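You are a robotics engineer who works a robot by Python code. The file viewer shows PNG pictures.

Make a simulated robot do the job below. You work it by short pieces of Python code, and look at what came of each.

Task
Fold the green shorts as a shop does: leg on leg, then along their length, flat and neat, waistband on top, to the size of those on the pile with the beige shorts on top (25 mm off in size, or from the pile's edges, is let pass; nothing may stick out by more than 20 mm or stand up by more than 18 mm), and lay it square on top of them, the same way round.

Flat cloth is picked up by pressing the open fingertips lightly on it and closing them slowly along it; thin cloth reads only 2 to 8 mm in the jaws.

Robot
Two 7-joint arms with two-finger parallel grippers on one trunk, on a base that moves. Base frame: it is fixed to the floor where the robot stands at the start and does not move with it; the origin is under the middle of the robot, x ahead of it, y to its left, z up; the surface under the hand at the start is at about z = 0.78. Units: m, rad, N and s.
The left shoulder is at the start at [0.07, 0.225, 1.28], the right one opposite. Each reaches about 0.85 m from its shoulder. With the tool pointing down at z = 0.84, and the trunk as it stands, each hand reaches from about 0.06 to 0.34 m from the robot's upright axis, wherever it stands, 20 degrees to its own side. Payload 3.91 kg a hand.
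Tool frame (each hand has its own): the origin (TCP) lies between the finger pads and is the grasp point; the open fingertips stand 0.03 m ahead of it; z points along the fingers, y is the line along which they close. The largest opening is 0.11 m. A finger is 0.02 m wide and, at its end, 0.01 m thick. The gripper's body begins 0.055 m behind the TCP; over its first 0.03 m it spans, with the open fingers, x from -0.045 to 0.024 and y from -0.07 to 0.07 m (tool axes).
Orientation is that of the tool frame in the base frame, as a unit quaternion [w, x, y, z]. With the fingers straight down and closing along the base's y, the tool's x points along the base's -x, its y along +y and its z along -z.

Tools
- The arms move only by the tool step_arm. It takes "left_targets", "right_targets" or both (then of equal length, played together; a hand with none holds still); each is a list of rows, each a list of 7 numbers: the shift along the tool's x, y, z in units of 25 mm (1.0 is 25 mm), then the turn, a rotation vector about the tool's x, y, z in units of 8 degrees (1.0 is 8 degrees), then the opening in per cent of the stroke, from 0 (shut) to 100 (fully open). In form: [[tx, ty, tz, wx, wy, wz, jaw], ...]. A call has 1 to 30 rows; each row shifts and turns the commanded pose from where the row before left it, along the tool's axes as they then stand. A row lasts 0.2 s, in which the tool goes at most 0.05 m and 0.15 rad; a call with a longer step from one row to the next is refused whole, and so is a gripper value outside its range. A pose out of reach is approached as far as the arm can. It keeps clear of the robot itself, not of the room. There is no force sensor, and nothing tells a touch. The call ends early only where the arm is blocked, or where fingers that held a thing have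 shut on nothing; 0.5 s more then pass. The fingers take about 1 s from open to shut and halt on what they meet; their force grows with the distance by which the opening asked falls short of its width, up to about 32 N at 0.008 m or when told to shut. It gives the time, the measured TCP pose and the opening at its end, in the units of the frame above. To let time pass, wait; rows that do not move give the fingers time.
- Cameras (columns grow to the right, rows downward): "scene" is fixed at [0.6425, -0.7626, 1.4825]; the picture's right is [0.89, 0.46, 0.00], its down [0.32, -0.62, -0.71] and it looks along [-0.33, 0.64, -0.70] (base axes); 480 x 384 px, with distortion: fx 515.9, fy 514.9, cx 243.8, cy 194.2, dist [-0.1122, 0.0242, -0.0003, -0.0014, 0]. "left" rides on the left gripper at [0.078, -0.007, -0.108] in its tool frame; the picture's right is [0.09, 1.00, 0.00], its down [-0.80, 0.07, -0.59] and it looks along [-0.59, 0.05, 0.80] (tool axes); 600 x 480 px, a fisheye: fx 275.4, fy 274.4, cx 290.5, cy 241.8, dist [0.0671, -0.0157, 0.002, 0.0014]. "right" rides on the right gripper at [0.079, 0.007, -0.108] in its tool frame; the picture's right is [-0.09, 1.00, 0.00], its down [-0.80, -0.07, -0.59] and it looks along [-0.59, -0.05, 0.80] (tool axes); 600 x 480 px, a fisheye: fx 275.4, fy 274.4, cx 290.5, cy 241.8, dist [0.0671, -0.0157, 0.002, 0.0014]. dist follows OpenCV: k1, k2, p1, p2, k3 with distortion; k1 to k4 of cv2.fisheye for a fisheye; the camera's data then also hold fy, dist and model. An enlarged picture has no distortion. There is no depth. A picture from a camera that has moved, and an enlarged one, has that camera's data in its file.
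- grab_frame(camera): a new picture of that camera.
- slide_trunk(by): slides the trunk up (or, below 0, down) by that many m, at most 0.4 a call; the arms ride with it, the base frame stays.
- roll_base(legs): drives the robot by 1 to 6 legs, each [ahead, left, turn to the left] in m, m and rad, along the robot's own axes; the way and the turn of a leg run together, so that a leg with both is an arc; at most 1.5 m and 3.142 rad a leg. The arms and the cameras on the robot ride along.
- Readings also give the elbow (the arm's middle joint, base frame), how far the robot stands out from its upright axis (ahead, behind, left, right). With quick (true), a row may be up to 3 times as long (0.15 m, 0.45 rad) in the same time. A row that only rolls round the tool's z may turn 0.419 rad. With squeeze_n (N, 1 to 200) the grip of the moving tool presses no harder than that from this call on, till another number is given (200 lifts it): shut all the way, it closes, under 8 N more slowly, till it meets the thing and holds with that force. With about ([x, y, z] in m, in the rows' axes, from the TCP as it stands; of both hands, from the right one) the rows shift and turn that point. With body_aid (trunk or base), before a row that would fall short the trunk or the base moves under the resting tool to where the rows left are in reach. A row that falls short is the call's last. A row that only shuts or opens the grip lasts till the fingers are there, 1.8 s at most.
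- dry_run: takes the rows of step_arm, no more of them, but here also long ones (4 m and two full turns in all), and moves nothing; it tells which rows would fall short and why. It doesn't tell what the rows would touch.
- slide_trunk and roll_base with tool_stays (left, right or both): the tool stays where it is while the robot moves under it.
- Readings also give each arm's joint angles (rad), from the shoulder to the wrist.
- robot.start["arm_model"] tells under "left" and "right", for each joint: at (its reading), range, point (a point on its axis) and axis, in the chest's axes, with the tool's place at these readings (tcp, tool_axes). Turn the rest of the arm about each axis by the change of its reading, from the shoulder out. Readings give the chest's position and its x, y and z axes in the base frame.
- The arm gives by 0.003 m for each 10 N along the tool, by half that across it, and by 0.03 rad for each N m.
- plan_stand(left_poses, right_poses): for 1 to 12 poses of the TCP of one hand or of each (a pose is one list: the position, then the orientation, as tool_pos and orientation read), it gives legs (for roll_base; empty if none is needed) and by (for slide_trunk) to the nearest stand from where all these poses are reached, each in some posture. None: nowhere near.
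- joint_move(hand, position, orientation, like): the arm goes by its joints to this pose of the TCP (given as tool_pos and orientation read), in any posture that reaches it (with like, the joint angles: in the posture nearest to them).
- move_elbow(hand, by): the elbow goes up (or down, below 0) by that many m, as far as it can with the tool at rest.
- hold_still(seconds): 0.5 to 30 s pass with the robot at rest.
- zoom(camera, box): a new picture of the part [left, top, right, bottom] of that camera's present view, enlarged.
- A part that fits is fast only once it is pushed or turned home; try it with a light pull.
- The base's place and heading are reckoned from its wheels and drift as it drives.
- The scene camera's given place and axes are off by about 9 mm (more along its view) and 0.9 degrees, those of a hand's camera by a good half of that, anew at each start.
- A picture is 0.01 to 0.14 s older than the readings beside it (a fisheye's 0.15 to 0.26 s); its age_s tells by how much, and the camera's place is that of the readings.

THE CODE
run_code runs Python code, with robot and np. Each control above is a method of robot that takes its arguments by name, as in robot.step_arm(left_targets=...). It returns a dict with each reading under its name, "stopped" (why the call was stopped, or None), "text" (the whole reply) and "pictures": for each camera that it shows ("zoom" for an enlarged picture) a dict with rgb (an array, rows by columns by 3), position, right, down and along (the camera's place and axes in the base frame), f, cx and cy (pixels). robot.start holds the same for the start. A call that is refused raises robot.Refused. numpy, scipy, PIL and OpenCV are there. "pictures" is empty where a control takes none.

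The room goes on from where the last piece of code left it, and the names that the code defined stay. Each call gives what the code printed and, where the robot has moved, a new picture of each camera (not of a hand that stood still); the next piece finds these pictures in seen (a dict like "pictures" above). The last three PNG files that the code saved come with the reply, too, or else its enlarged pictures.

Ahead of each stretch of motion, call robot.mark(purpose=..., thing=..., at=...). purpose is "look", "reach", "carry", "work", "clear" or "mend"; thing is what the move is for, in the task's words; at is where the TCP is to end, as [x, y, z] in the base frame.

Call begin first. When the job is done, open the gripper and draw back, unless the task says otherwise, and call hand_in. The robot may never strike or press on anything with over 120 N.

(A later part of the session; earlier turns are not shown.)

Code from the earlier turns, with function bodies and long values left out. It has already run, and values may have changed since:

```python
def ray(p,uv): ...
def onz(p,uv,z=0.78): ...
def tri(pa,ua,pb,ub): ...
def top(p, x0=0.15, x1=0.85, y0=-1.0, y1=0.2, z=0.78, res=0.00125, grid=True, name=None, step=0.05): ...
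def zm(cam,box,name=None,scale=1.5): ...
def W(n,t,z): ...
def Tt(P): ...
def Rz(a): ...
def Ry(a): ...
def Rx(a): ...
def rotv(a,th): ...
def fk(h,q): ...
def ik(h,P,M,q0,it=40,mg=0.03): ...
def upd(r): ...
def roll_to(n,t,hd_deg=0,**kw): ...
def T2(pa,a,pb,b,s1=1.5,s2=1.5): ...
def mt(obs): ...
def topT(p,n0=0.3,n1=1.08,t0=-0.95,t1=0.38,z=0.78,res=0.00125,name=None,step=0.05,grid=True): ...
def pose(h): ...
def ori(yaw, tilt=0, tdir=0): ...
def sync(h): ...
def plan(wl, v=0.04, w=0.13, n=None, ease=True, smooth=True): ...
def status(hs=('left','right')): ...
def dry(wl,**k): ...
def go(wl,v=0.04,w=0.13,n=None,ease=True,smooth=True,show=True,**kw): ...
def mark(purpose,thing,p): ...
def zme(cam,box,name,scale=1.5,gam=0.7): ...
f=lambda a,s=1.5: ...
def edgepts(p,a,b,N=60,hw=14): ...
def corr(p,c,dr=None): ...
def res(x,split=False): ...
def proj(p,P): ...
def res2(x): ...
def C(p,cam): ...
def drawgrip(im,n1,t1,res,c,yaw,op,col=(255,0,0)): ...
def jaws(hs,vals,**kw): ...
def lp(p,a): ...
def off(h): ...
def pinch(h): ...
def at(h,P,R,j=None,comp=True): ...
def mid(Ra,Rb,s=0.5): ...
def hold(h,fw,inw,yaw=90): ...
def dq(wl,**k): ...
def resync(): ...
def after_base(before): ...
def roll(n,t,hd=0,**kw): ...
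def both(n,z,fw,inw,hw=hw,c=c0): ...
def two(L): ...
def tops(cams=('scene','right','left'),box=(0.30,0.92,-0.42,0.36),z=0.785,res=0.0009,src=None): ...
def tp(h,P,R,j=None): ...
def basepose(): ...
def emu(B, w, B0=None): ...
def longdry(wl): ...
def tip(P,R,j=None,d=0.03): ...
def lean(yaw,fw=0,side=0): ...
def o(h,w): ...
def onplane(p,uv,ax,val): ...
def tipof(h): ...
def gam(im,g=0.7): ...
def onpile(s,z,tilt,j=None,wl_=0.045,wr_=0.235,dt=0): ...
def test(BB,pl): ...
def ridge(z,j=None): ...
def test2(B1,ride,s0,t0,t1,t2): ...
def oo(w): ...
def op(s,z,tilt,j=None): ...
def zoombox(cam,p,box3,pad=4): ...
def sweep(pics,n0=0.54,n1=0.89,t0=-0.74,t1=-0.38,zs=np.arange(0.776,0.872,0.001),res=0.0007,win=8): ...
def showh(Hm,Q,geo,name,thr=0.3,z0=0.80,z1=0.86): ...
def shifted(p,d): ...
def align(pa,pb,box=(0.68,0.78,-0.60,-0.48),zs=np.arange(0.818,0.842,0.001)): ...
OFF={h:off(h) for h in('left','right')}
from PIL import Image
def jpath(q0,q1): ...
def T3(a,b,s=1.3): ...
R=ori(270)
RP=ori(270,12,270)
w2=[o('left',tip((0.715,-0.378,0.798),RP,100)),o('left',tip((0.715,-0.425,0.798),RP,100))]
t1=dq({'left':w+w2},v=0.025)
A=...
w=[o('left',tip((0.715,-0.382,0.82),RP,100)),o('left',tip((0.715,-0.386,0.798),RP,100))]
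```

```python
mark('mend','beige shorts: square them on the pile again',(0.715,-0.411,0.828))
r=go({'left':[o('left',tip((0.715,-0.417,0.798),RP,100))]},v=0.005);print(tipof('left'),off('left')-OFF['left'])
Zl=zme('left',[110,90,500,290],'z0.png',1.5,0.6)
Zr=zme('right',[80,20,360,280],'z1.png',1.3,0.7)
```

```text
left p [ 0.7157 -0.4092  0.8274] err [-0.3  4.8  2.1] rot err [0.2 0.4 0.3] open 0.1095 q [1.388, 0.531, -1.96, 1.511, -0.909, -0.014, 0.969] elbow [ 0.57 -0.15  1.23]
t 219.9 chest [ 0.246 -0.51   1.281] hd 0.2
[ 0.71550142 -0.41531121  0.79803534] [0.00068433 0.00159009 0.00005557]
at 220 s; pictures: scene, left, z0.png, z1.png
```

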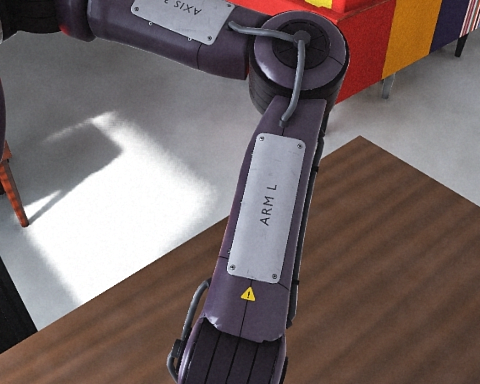

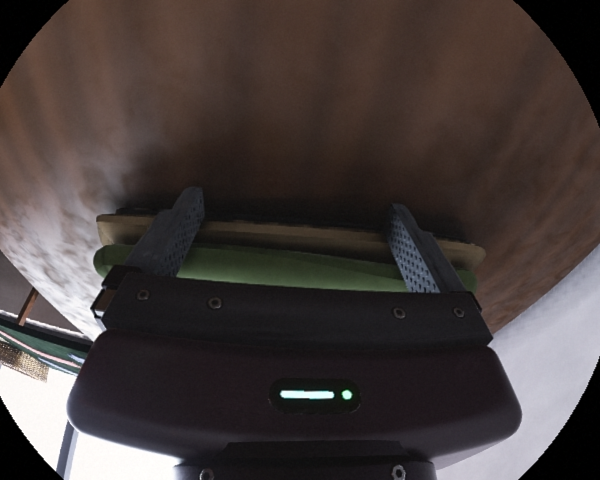

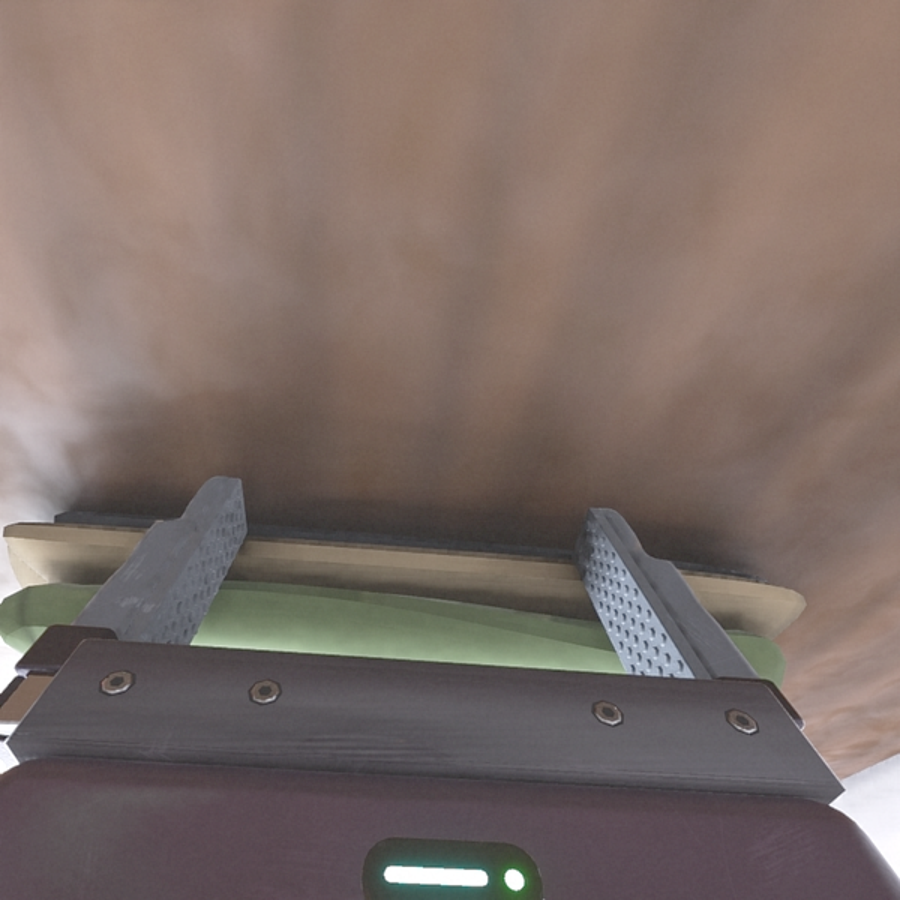

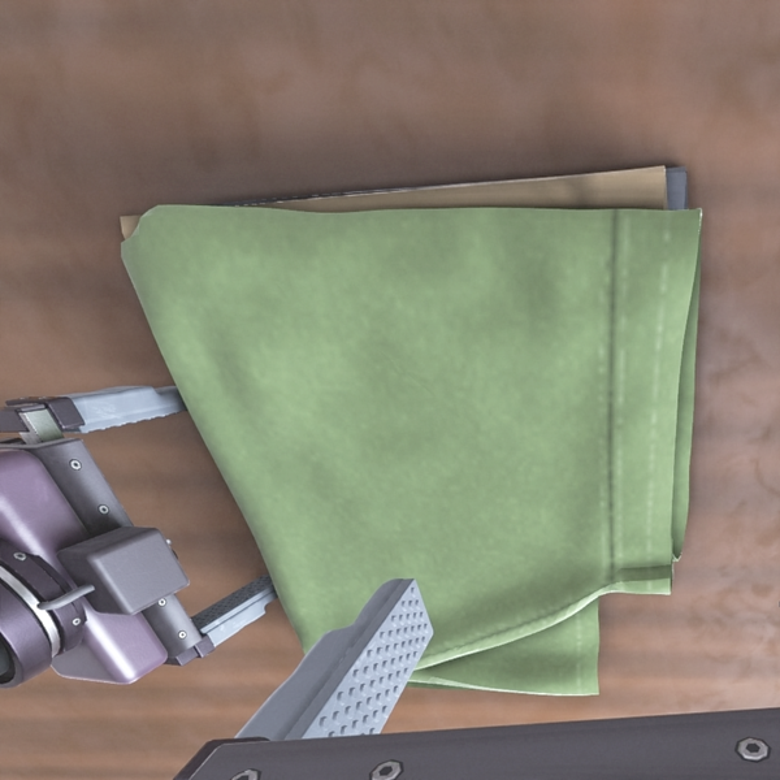

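```python
w=[o('left',tip((0.715,-0.392,0.808),RP,100)),o('left',tip((0.72,-0.385,0.88),ori(262,8,270),100)),(np.array((0.745,-0.42,1.03)),ori(180),100)]
t1=dq({'left':w},v=0.035,w=0.14);print(t1)
if t1=='ok':
    mark('clear','green shorts on the pile',(0.745,-0.42,1.03))
    r=go({'left':w},v=0.035,w=0.14)
    Zl=zme('left',[265,15,535,280],'z0.png',1.3,0.8)
    Zr=zme('right',[90,15,360,275],'z1.png',1.3,0.7)
    A=C(Zl,'left');B_=align(A,C(Zr,'right'),box=(0.68,0.78,-0.62,-0.50))
    Hm,Q,geo=sweep([A,B_],zs=np.arange(0.80,0.868,0.001));showh(Hm,Q,geo,'a.png',0.25)
```

```text
ok
left p [ 0.7447 -0.4163  1.0322] err [-0.3  3.7  2.2] rot err [-0.2  0.3  0.5] open 0.1095 q [1.946, 0.38, -2.03, 1.623, -1.236, 0.333, -0.349] elbow [ 0.58 -0.19  1.38]
t 223.8 chest [ 0.246 -0.511  1.28 ] hd 0.2
offset -0.0039 [0.16 0.17 0.28 0.47 0.57 0.51 0.33 0.18 0.15 0.16 0.16 0.17 0.17 0.17 0.16 0.16 0.16]
at 224 s; pictures: scene, left, z0.png, z1.png, a.png
```

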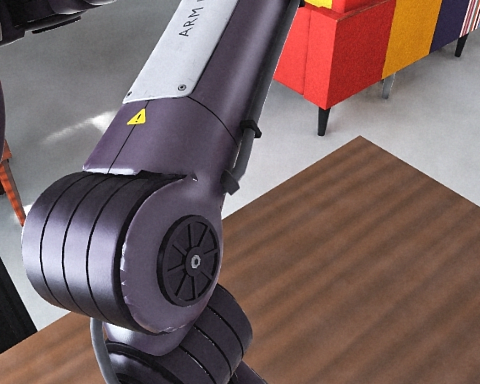

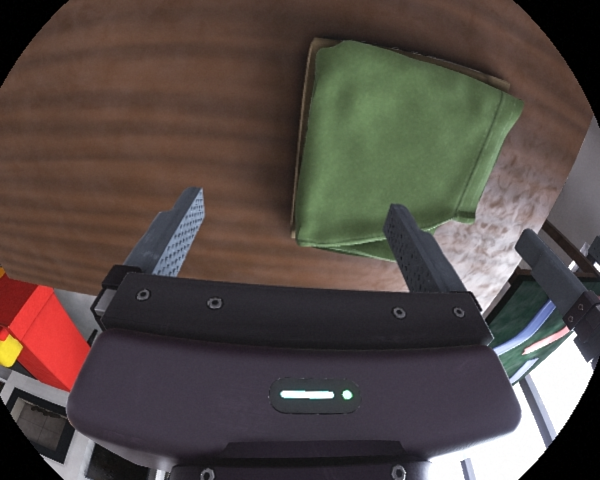

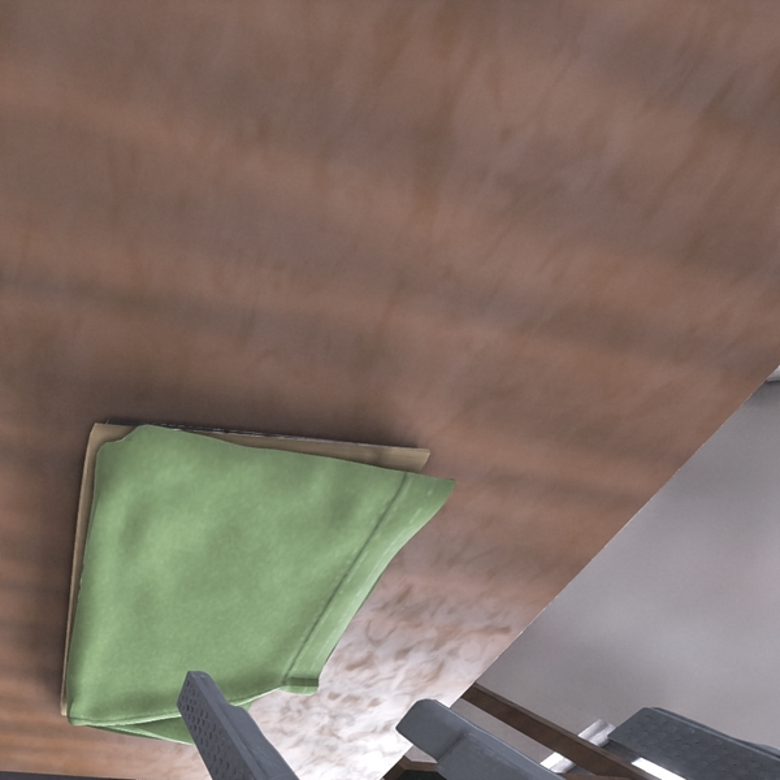

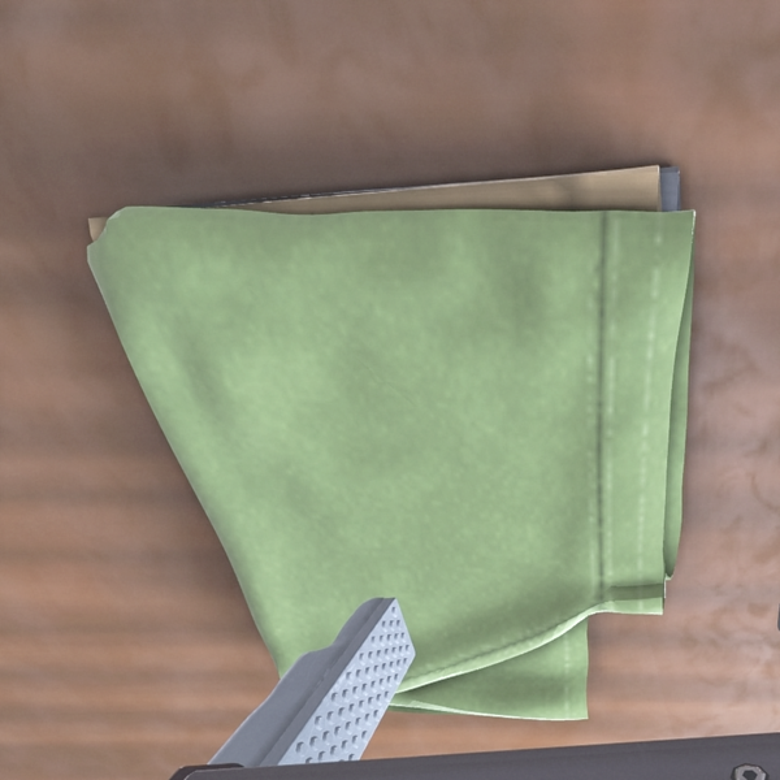

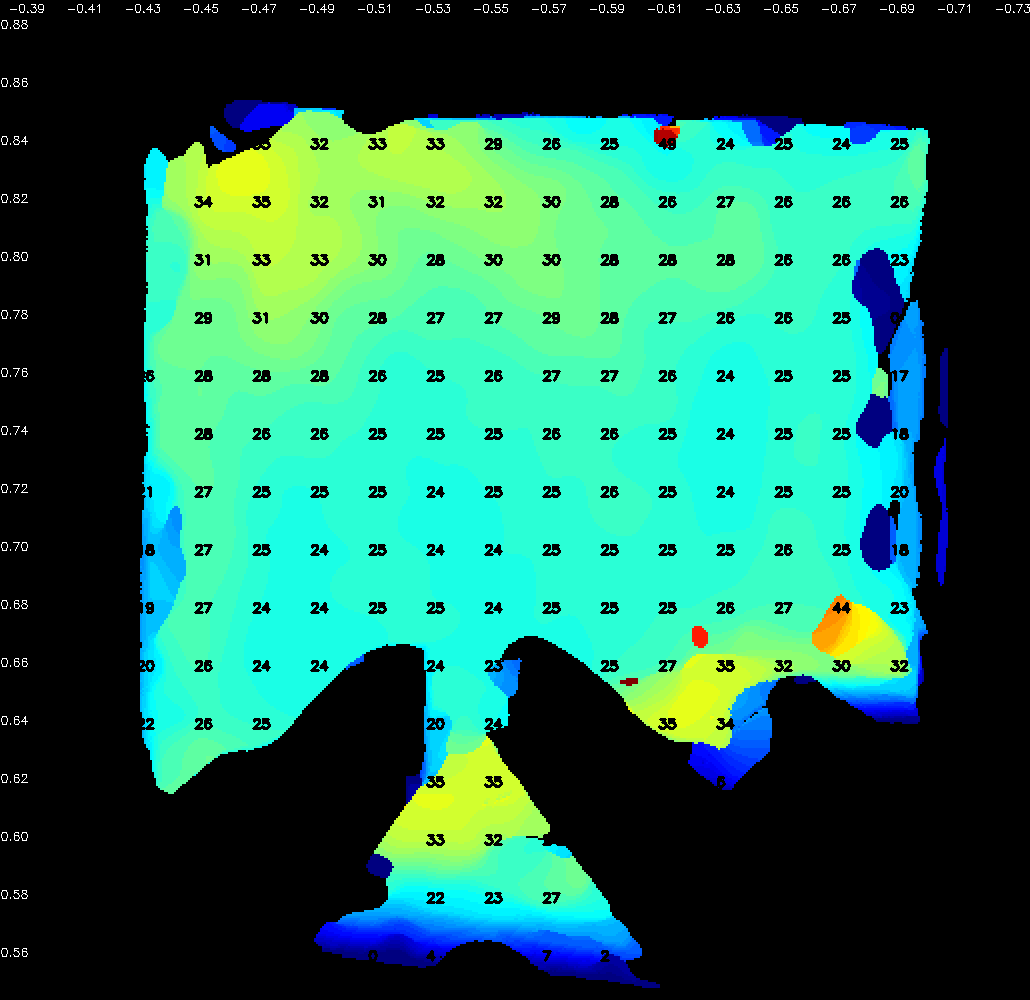

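```python
Zl=zme('left',[280,45,520,270],'z0.png',1.3,0.8)
A=C(Zl,'left');B_=align(A,C(Zr,'right'),box=(0.68,0.78,-0.62,-0.50))
a=topT(A,0.53,0.89,-0.74,-0.39,0.824,0.0006,step=0.02);b=topT(B_,0.53,0.89,-0.74,-0.39,0.824,0.0006,step=0.02)
Image.fromarray((255*(np.hstack([a,b])/255.)**0.75).astype(np.uint8)).save('a.png')
for nm,uv,z in[('green FR',(695,211),0.824),('beige FR',(660,166),0.800),('blue FR',(680,168),0.786),('beige FL',(88,218),0.805),('green ear',(123,207),0.828),('green hem',(587,719),0.828),('green waist near',(662,614),0.83),('lower band',(680,540),0.812),('green FL',(87,250),0.825)]:
    print(nm,Tt(onz(B_,f(uv,1.3),z)).reshape(-1).round(4))
```

```text
offset -0.0039 [0.14 0.17 0.29 0.48 0.57 0.5  0.32 0.17 0.15 0.16 0.17 0.17 0.18 0.17 0.17 0.16 0.15]
green FR [ 0.8457 -0.7067  0.824 ]
beige FR [ 0.8637 -0.6927  0.8   ]
blue FR [ 0.8648 -0.7034  0.786 ]
beige FL [ 0.8511 -0.4267  0.805 ]
green ear [ 0.8518 -0.4601  0.828 ]
green hem [ 0.5647 -0.6469  0.828 ]
green waist near [ 0.6515 -0.6991  0.83  ]
lower band [ 0.6934 -0.7103  0.812 ]
green FL [ 0.8383 -0.4341  0.825 ]
at 224 s; pictures: z0.png, a.png
```

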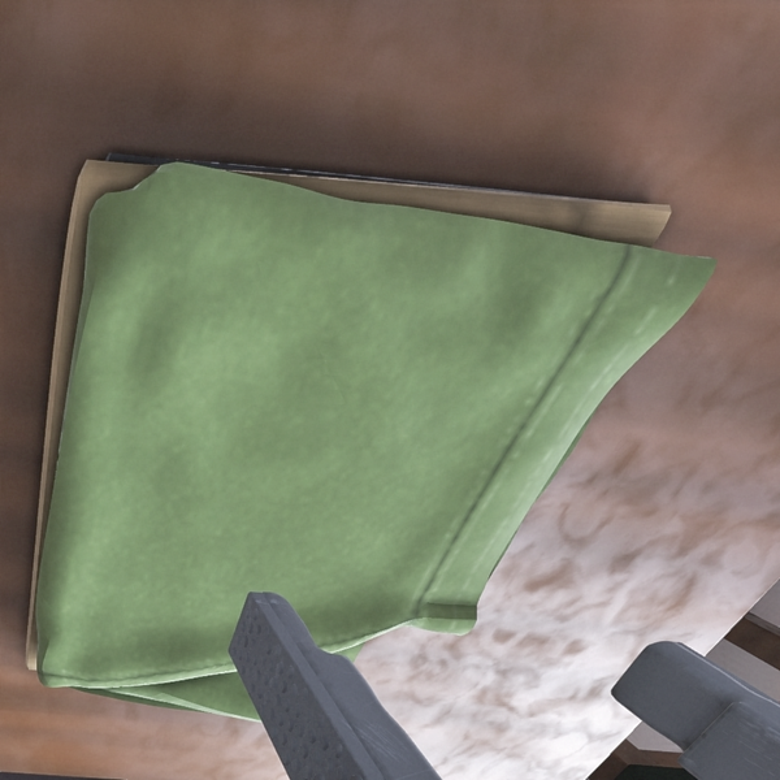

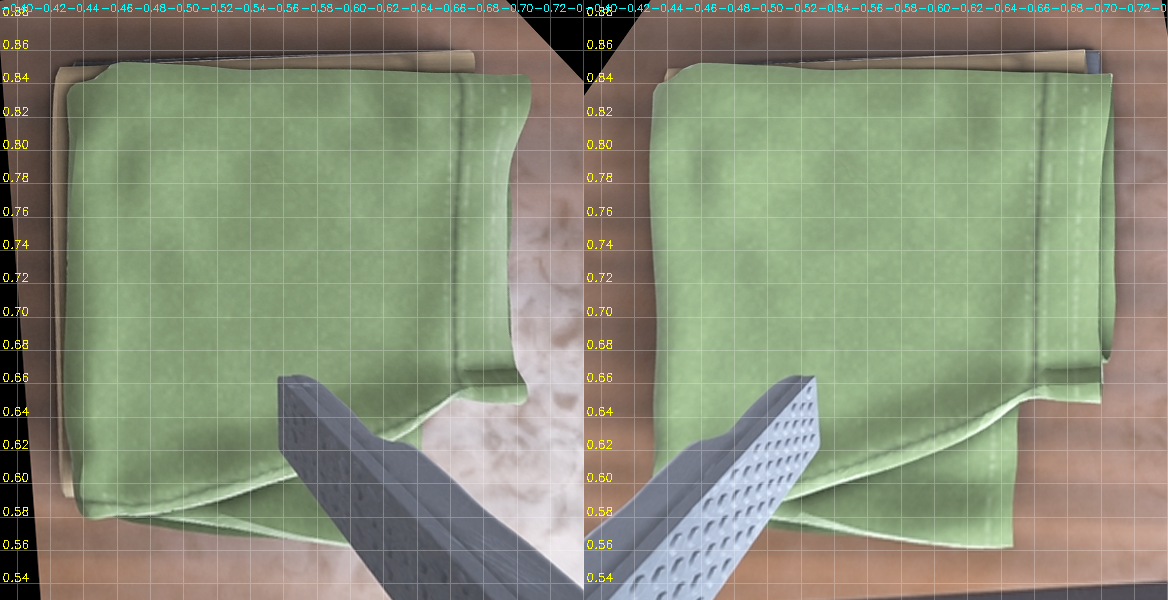

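```python
Zn=zme('right',[205,205,315,275],'z1.png',1.5,0.7)
Zm=zme('left',[285,205,415,275],'z0.png',1.5,0.7)
print(Tt(Zn['position']),Tt(Zm['position']))
```

```text
[ 0.82489153 -0.66299502  1.136     ] [ 0.82272245 -0.40841608  1.1392    ]
at 224 s; pictures: z1.png, z0.png
```

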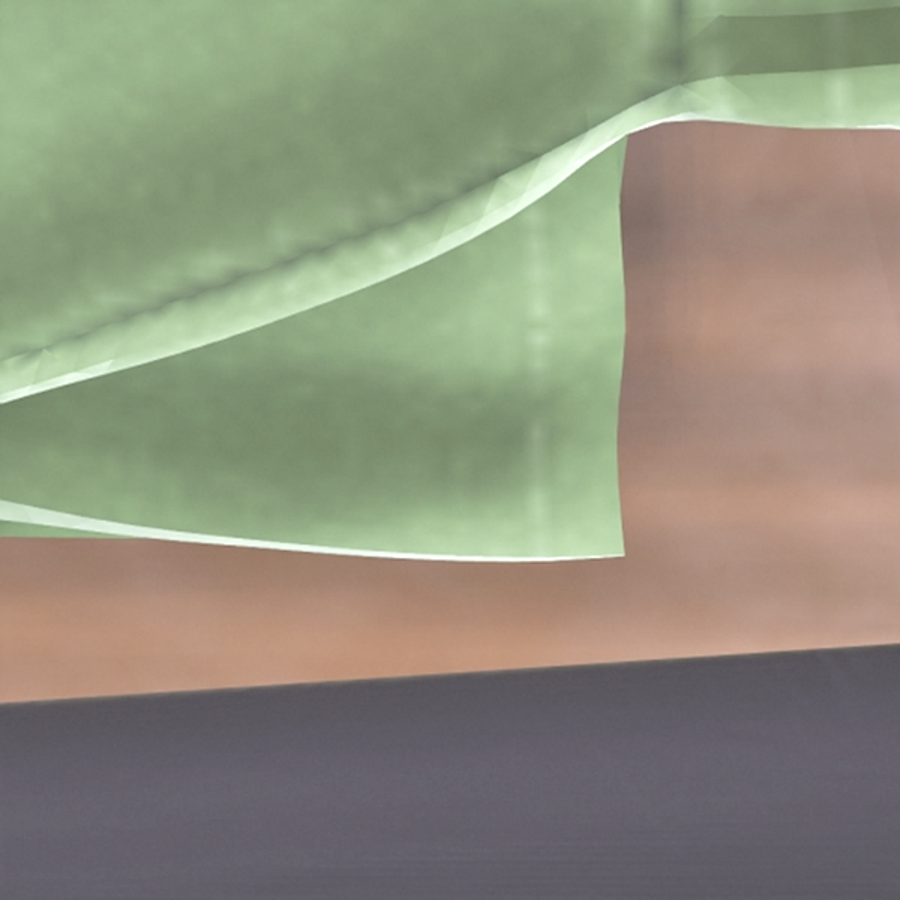

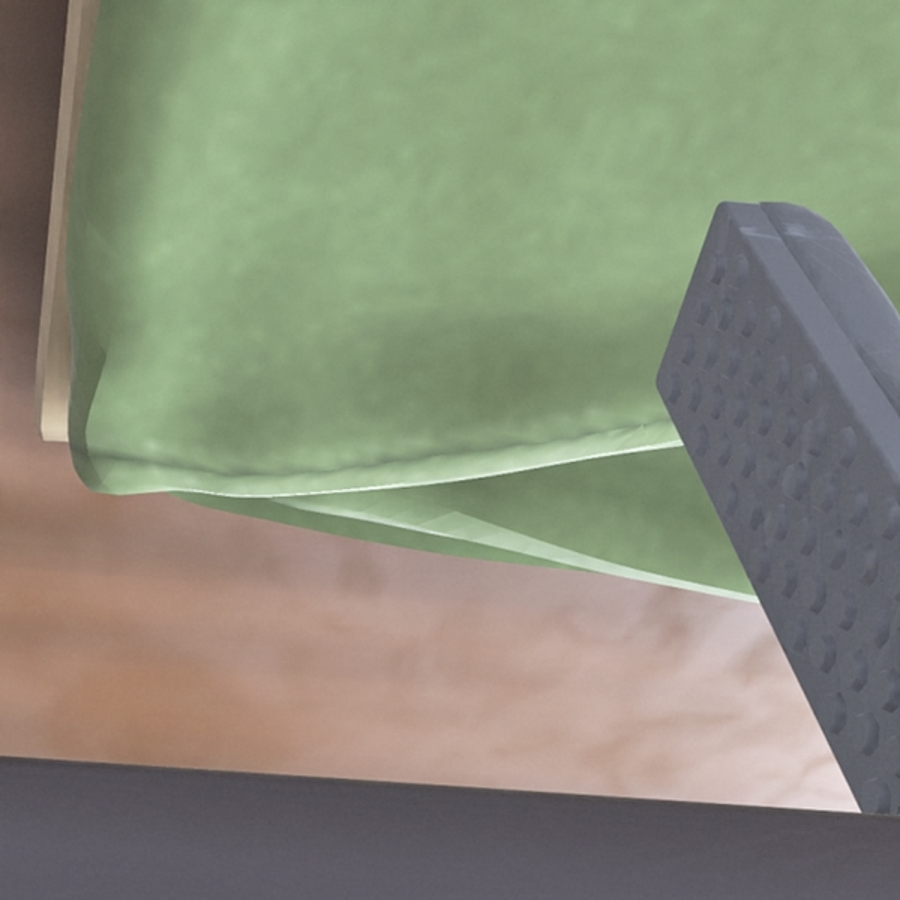

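```python
R=ori(178)
w=[(np.array((0.63,-0.605,0.94)),ori(180),75),o('right',tip((0.588,-0.586,0.852),R,65))]
w2=[o('right',tip((0.586,-0.586,0.828),R,65)),o('right',tip((0.577,-0.586,0.820),R,65)),o('right',tip((0.572,-0.586,0.8165),R,65))]
t1=dq({'right':w+w2},v=0.035);print(t1)
if t1=='ok':
    mark('work','green shorts: stroke the leg edge flat',(0.572,-0.586,0.847))
    go({'right':w},v=0.035);OFF['right']=off('right')
    w2=[o('right',tip((0.586,-0.586,0.828),R,65)),o('right',tip((0.577,-0.586,0.820),R,65)),o('right',tip((0.572,-0.586,0.8165),R,65))]
    r=go({'right':w2},v=0.008);print(tipof('right'),off('right')-OFF['right'])
    Zm=zme('left',[285,180,485,280],'z0.png',1.5,0.7)
```

```text
ok
right p [ 0.5876 -0.5865  0.8819] err [-0.7 -0.6  0.7] rot err [-0.   0.1  0.1] open 0.0711 q [1.628, 0.403, -2.126, 2.007, -1.061, -0.169, 0.012] elbow [ 0.59 -0.83  1.29]
t 226.1 chest [ 0.245 -0.51   1.282] hd 0.2
right p [ 0.5731 -0.5855  0.8478] err [ 0.4 -0.1  2. ] rot err [ 0.  -0.1  0.2] open 0.0711 q [1.546, 0.375, -2.166, 1.972, -1.012, -0.251, -0.002] elbow [ 0.6  -0.83  1.26]
t 227.8 chest [ 0.245 -0.51   1.282] hd 0.2
[ 0.57315849 -0.58553693  0.81780006] [0.00109937 0.00045276 0.0013    ]
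at 228 s; pictures: scene, right, z0.png
```

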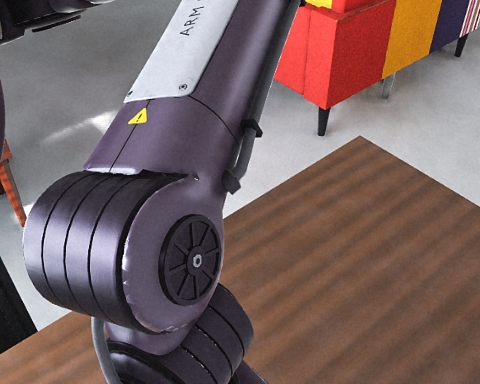

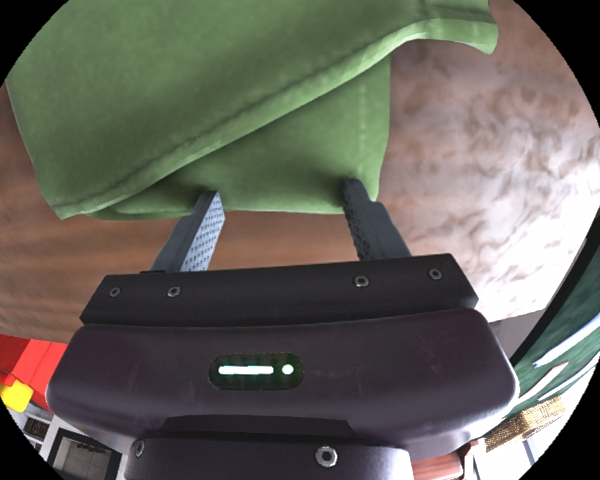

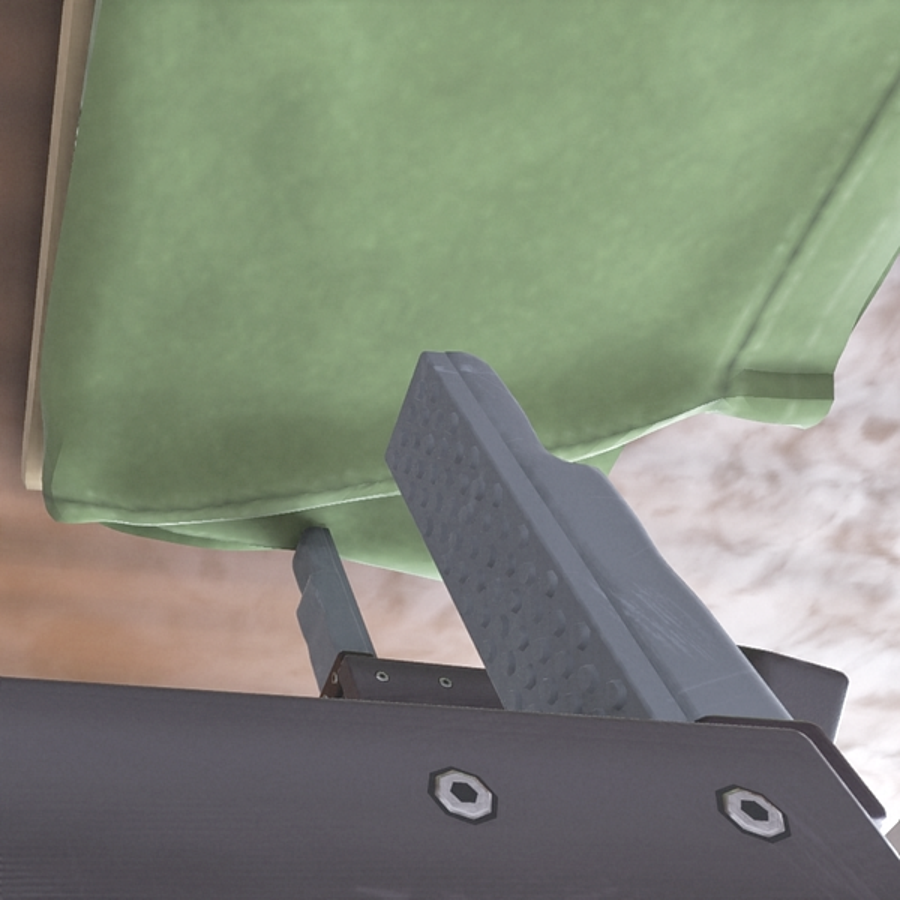

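```python
w=[o('right',tip((0.572,-0.586,0.852),R,65)),(np.array((0.575,-0.66,1.03)),ori(178),100)]
t1=dq({'right':w},v=0.035);print(t1)
if t1=='ok':
    mark('clear','green shorts on the pile',(0.575,-0.66,1.03))
    r=go({'right':w},v=0.035)
    Zl=zme('left',[280,45,520,270],'z0.png',1.3,0.8)
    Zr=zme('right',[100,0,340,170],'z1.png',1.5,0.7)
    A=C(Zl,'left');B_=align(A,C(Zr,'right'),box=(0.64,0.71,-0.56,-0.45))
    Hm,Q,geo=sweep([A,B_],zs=np.arange(0.80,0.868,0.001));showh(Hm,Q,geo,'a.png',0.25)
```

```text
ok
right p [ 0.5752 -0.6613  1.0308] err [ 0.2 -1.3  0.8] rot err [0.2 0.  0.2] open 0.1101 q [2.072, 0.773, -2.039, 2.368, -1.244, 0.168, 0.005] elbow [ 0.51 -0.93  1.38]
t 229.9 chest [ 0.245 -0.511  1.281] hd 0.2
offset -0.0029 [0.14 0.13 0.16 0.28 0.46 0.54 0.48 0.32 0.2  0.16 0.15 0.17 0.19 0.2  0.2  0.21 0.2 ]
at 230 s; pictures: scene, right, z0.png, z1.png, a.png
```

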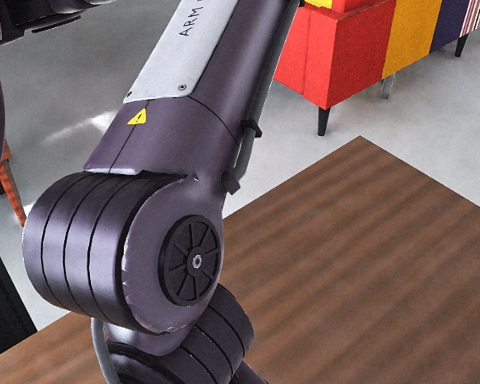

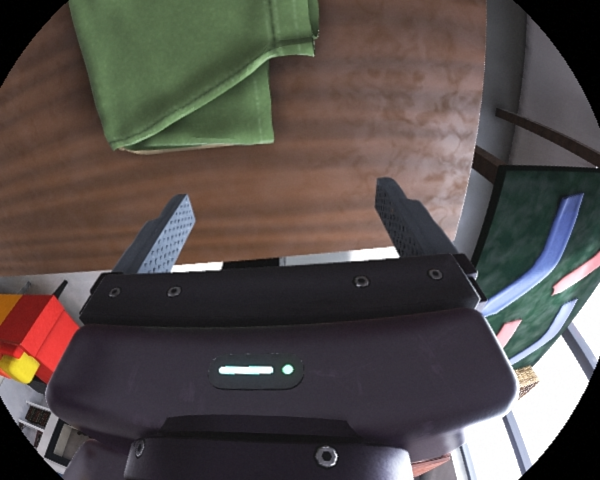

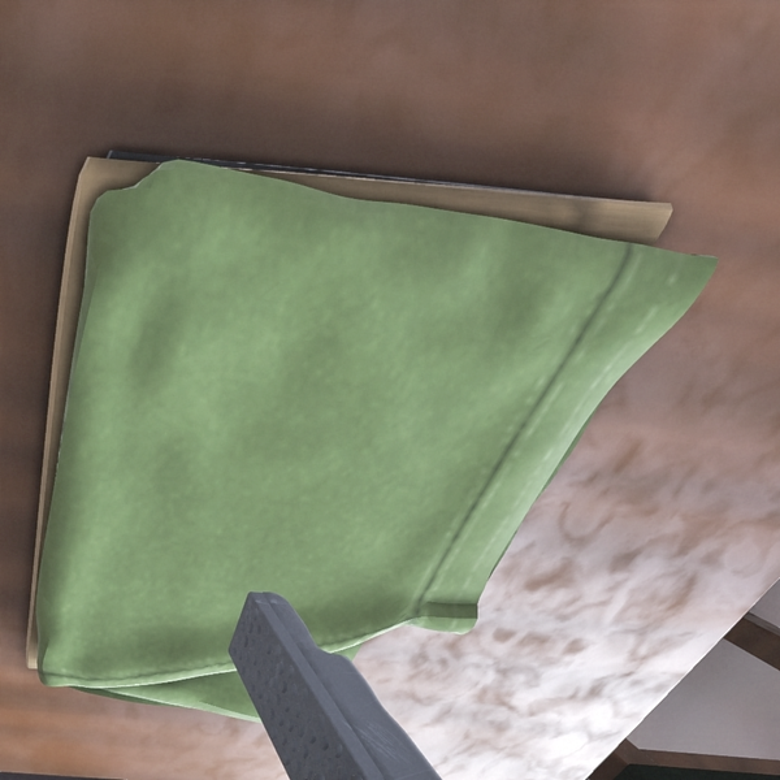

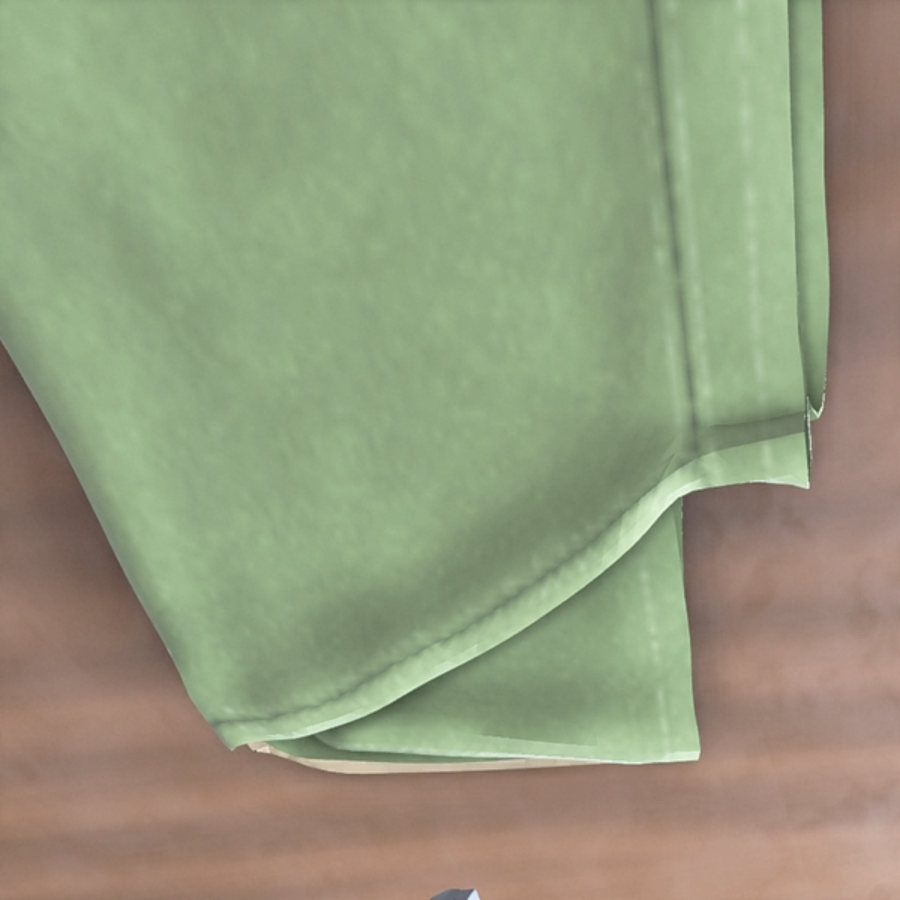

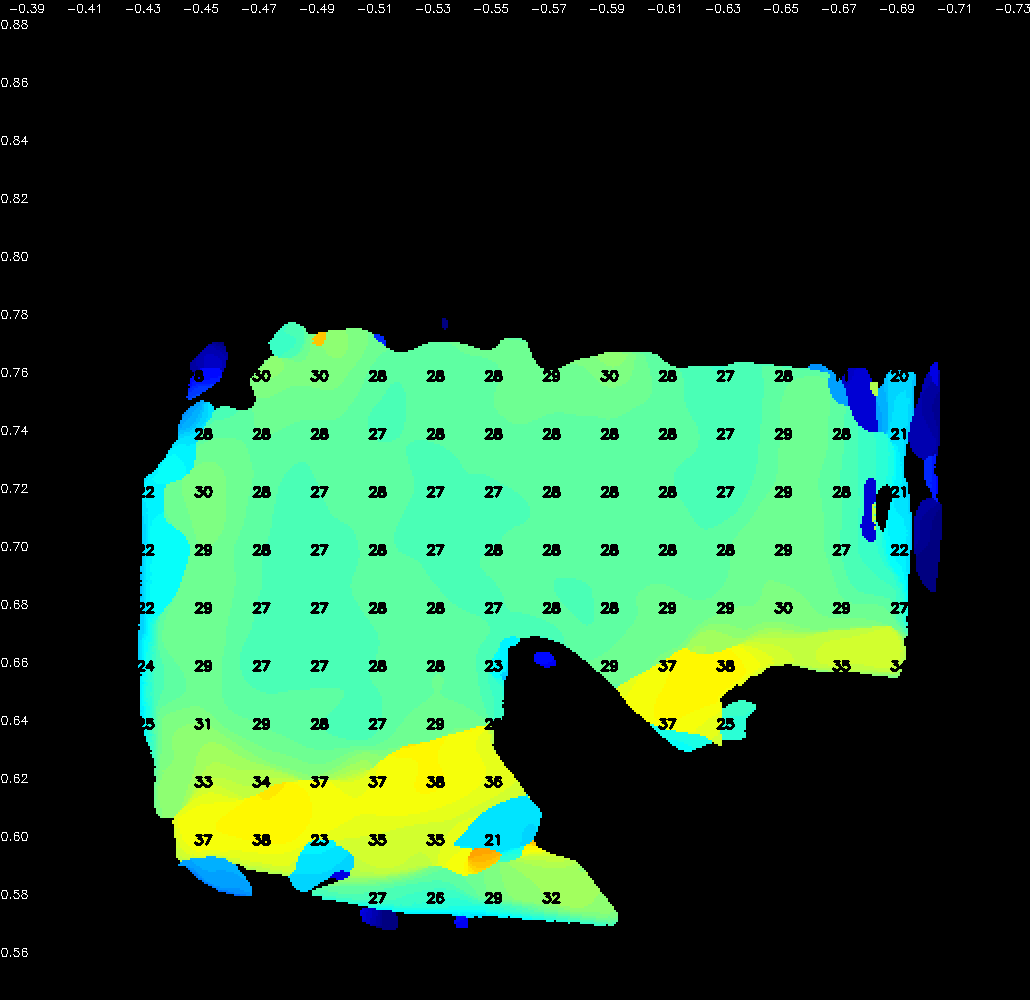

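```python
for nm,uv,z in[('green hem corner',(699,760),0.828),('green leg edge',(620,765),0.829),('green leg edge2',(520,759),0.828),('green lower edge',(380,761),0.815),('beige near',(350,774),0.805),('beige near2',(480,771),0.805),('beige near3',(575,765),0.805),('beige near0',(250,752),0.805),('lower band',(829,300),0.815),('green NL',(232,750),0.832)]:
    print(nm,Tt(onz(B_,f(uv,1.5),z)).reshape(-1).round(4))
for nm,uv,z in[('ear',(172,160),0.830),('far',(350,198),0.826),('far',(560,232),0.824),('FR',(717,258),0.826),('beige FR',(672,203),0.802),('beige FL',(87,157),0.806),('beige NL',(28,667),0.806),('green left',(62,450),0.82)]:
    print(nm,Tt(onz(A,f(uv,1.3),z)).reshape(-1).round(4))
a=topT(B_,0.53,0.75,-0.74,-0.40,0.822,0.0004,step=0.02)
Image.fromarray((255*(a/255.)**0.75).astype(np.uint8)).save('a.png')
```

```text
green hem corner [ 0.5599 -0.6432  0.828 ]
green leg edge [ 0.5619 -0.6076  0.829 ]
green leg edge2 [ 0.5691 -0.5634  0.828 ]
green lower edge [ 0.5721 -0.4937  0.815 ]
beige near [ 0.5655 -0.4712  0.805 ]
beige near2 [ 0.56   -0.5345  0.805 ]
beige near3 [ 0.5578 -0.5811  0.805 ]
beige near0 [ 0.5807 -0.4284  0.805 ]
lower band [ 0.7009 -0.7074  0.815 ]
green NL [ 0.5876 -0.4405  0.832 ]
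ear [ 0.8533 -0.4591  0.83  ]
far [ 0.8495 -0.5362  0.826 ]
far [ 0.848  -0.6315  0.824 ]
FR [ 0.8463 -0.7039  0.826 ]
beige FR [ 0.8644 -0.6905  0.802 ]
beige FL [ 0.8528 -0.4269  0.806 ]
beige NL [ 0.5812 -0.4298  0.806 ]
green left [ 0.7351 -0.4319  0.82  ]
at 230 s; pictures: a.png
```

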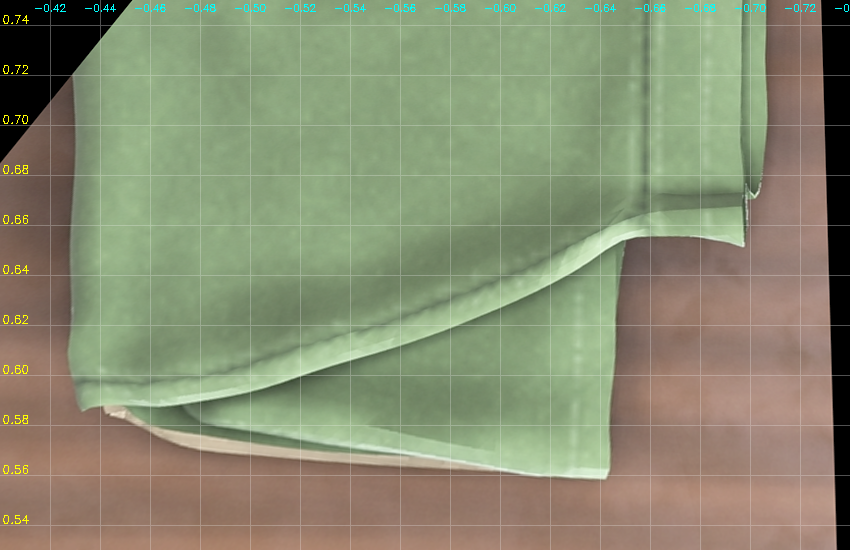

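Request:
hand_in()

```text
Handed in.
```

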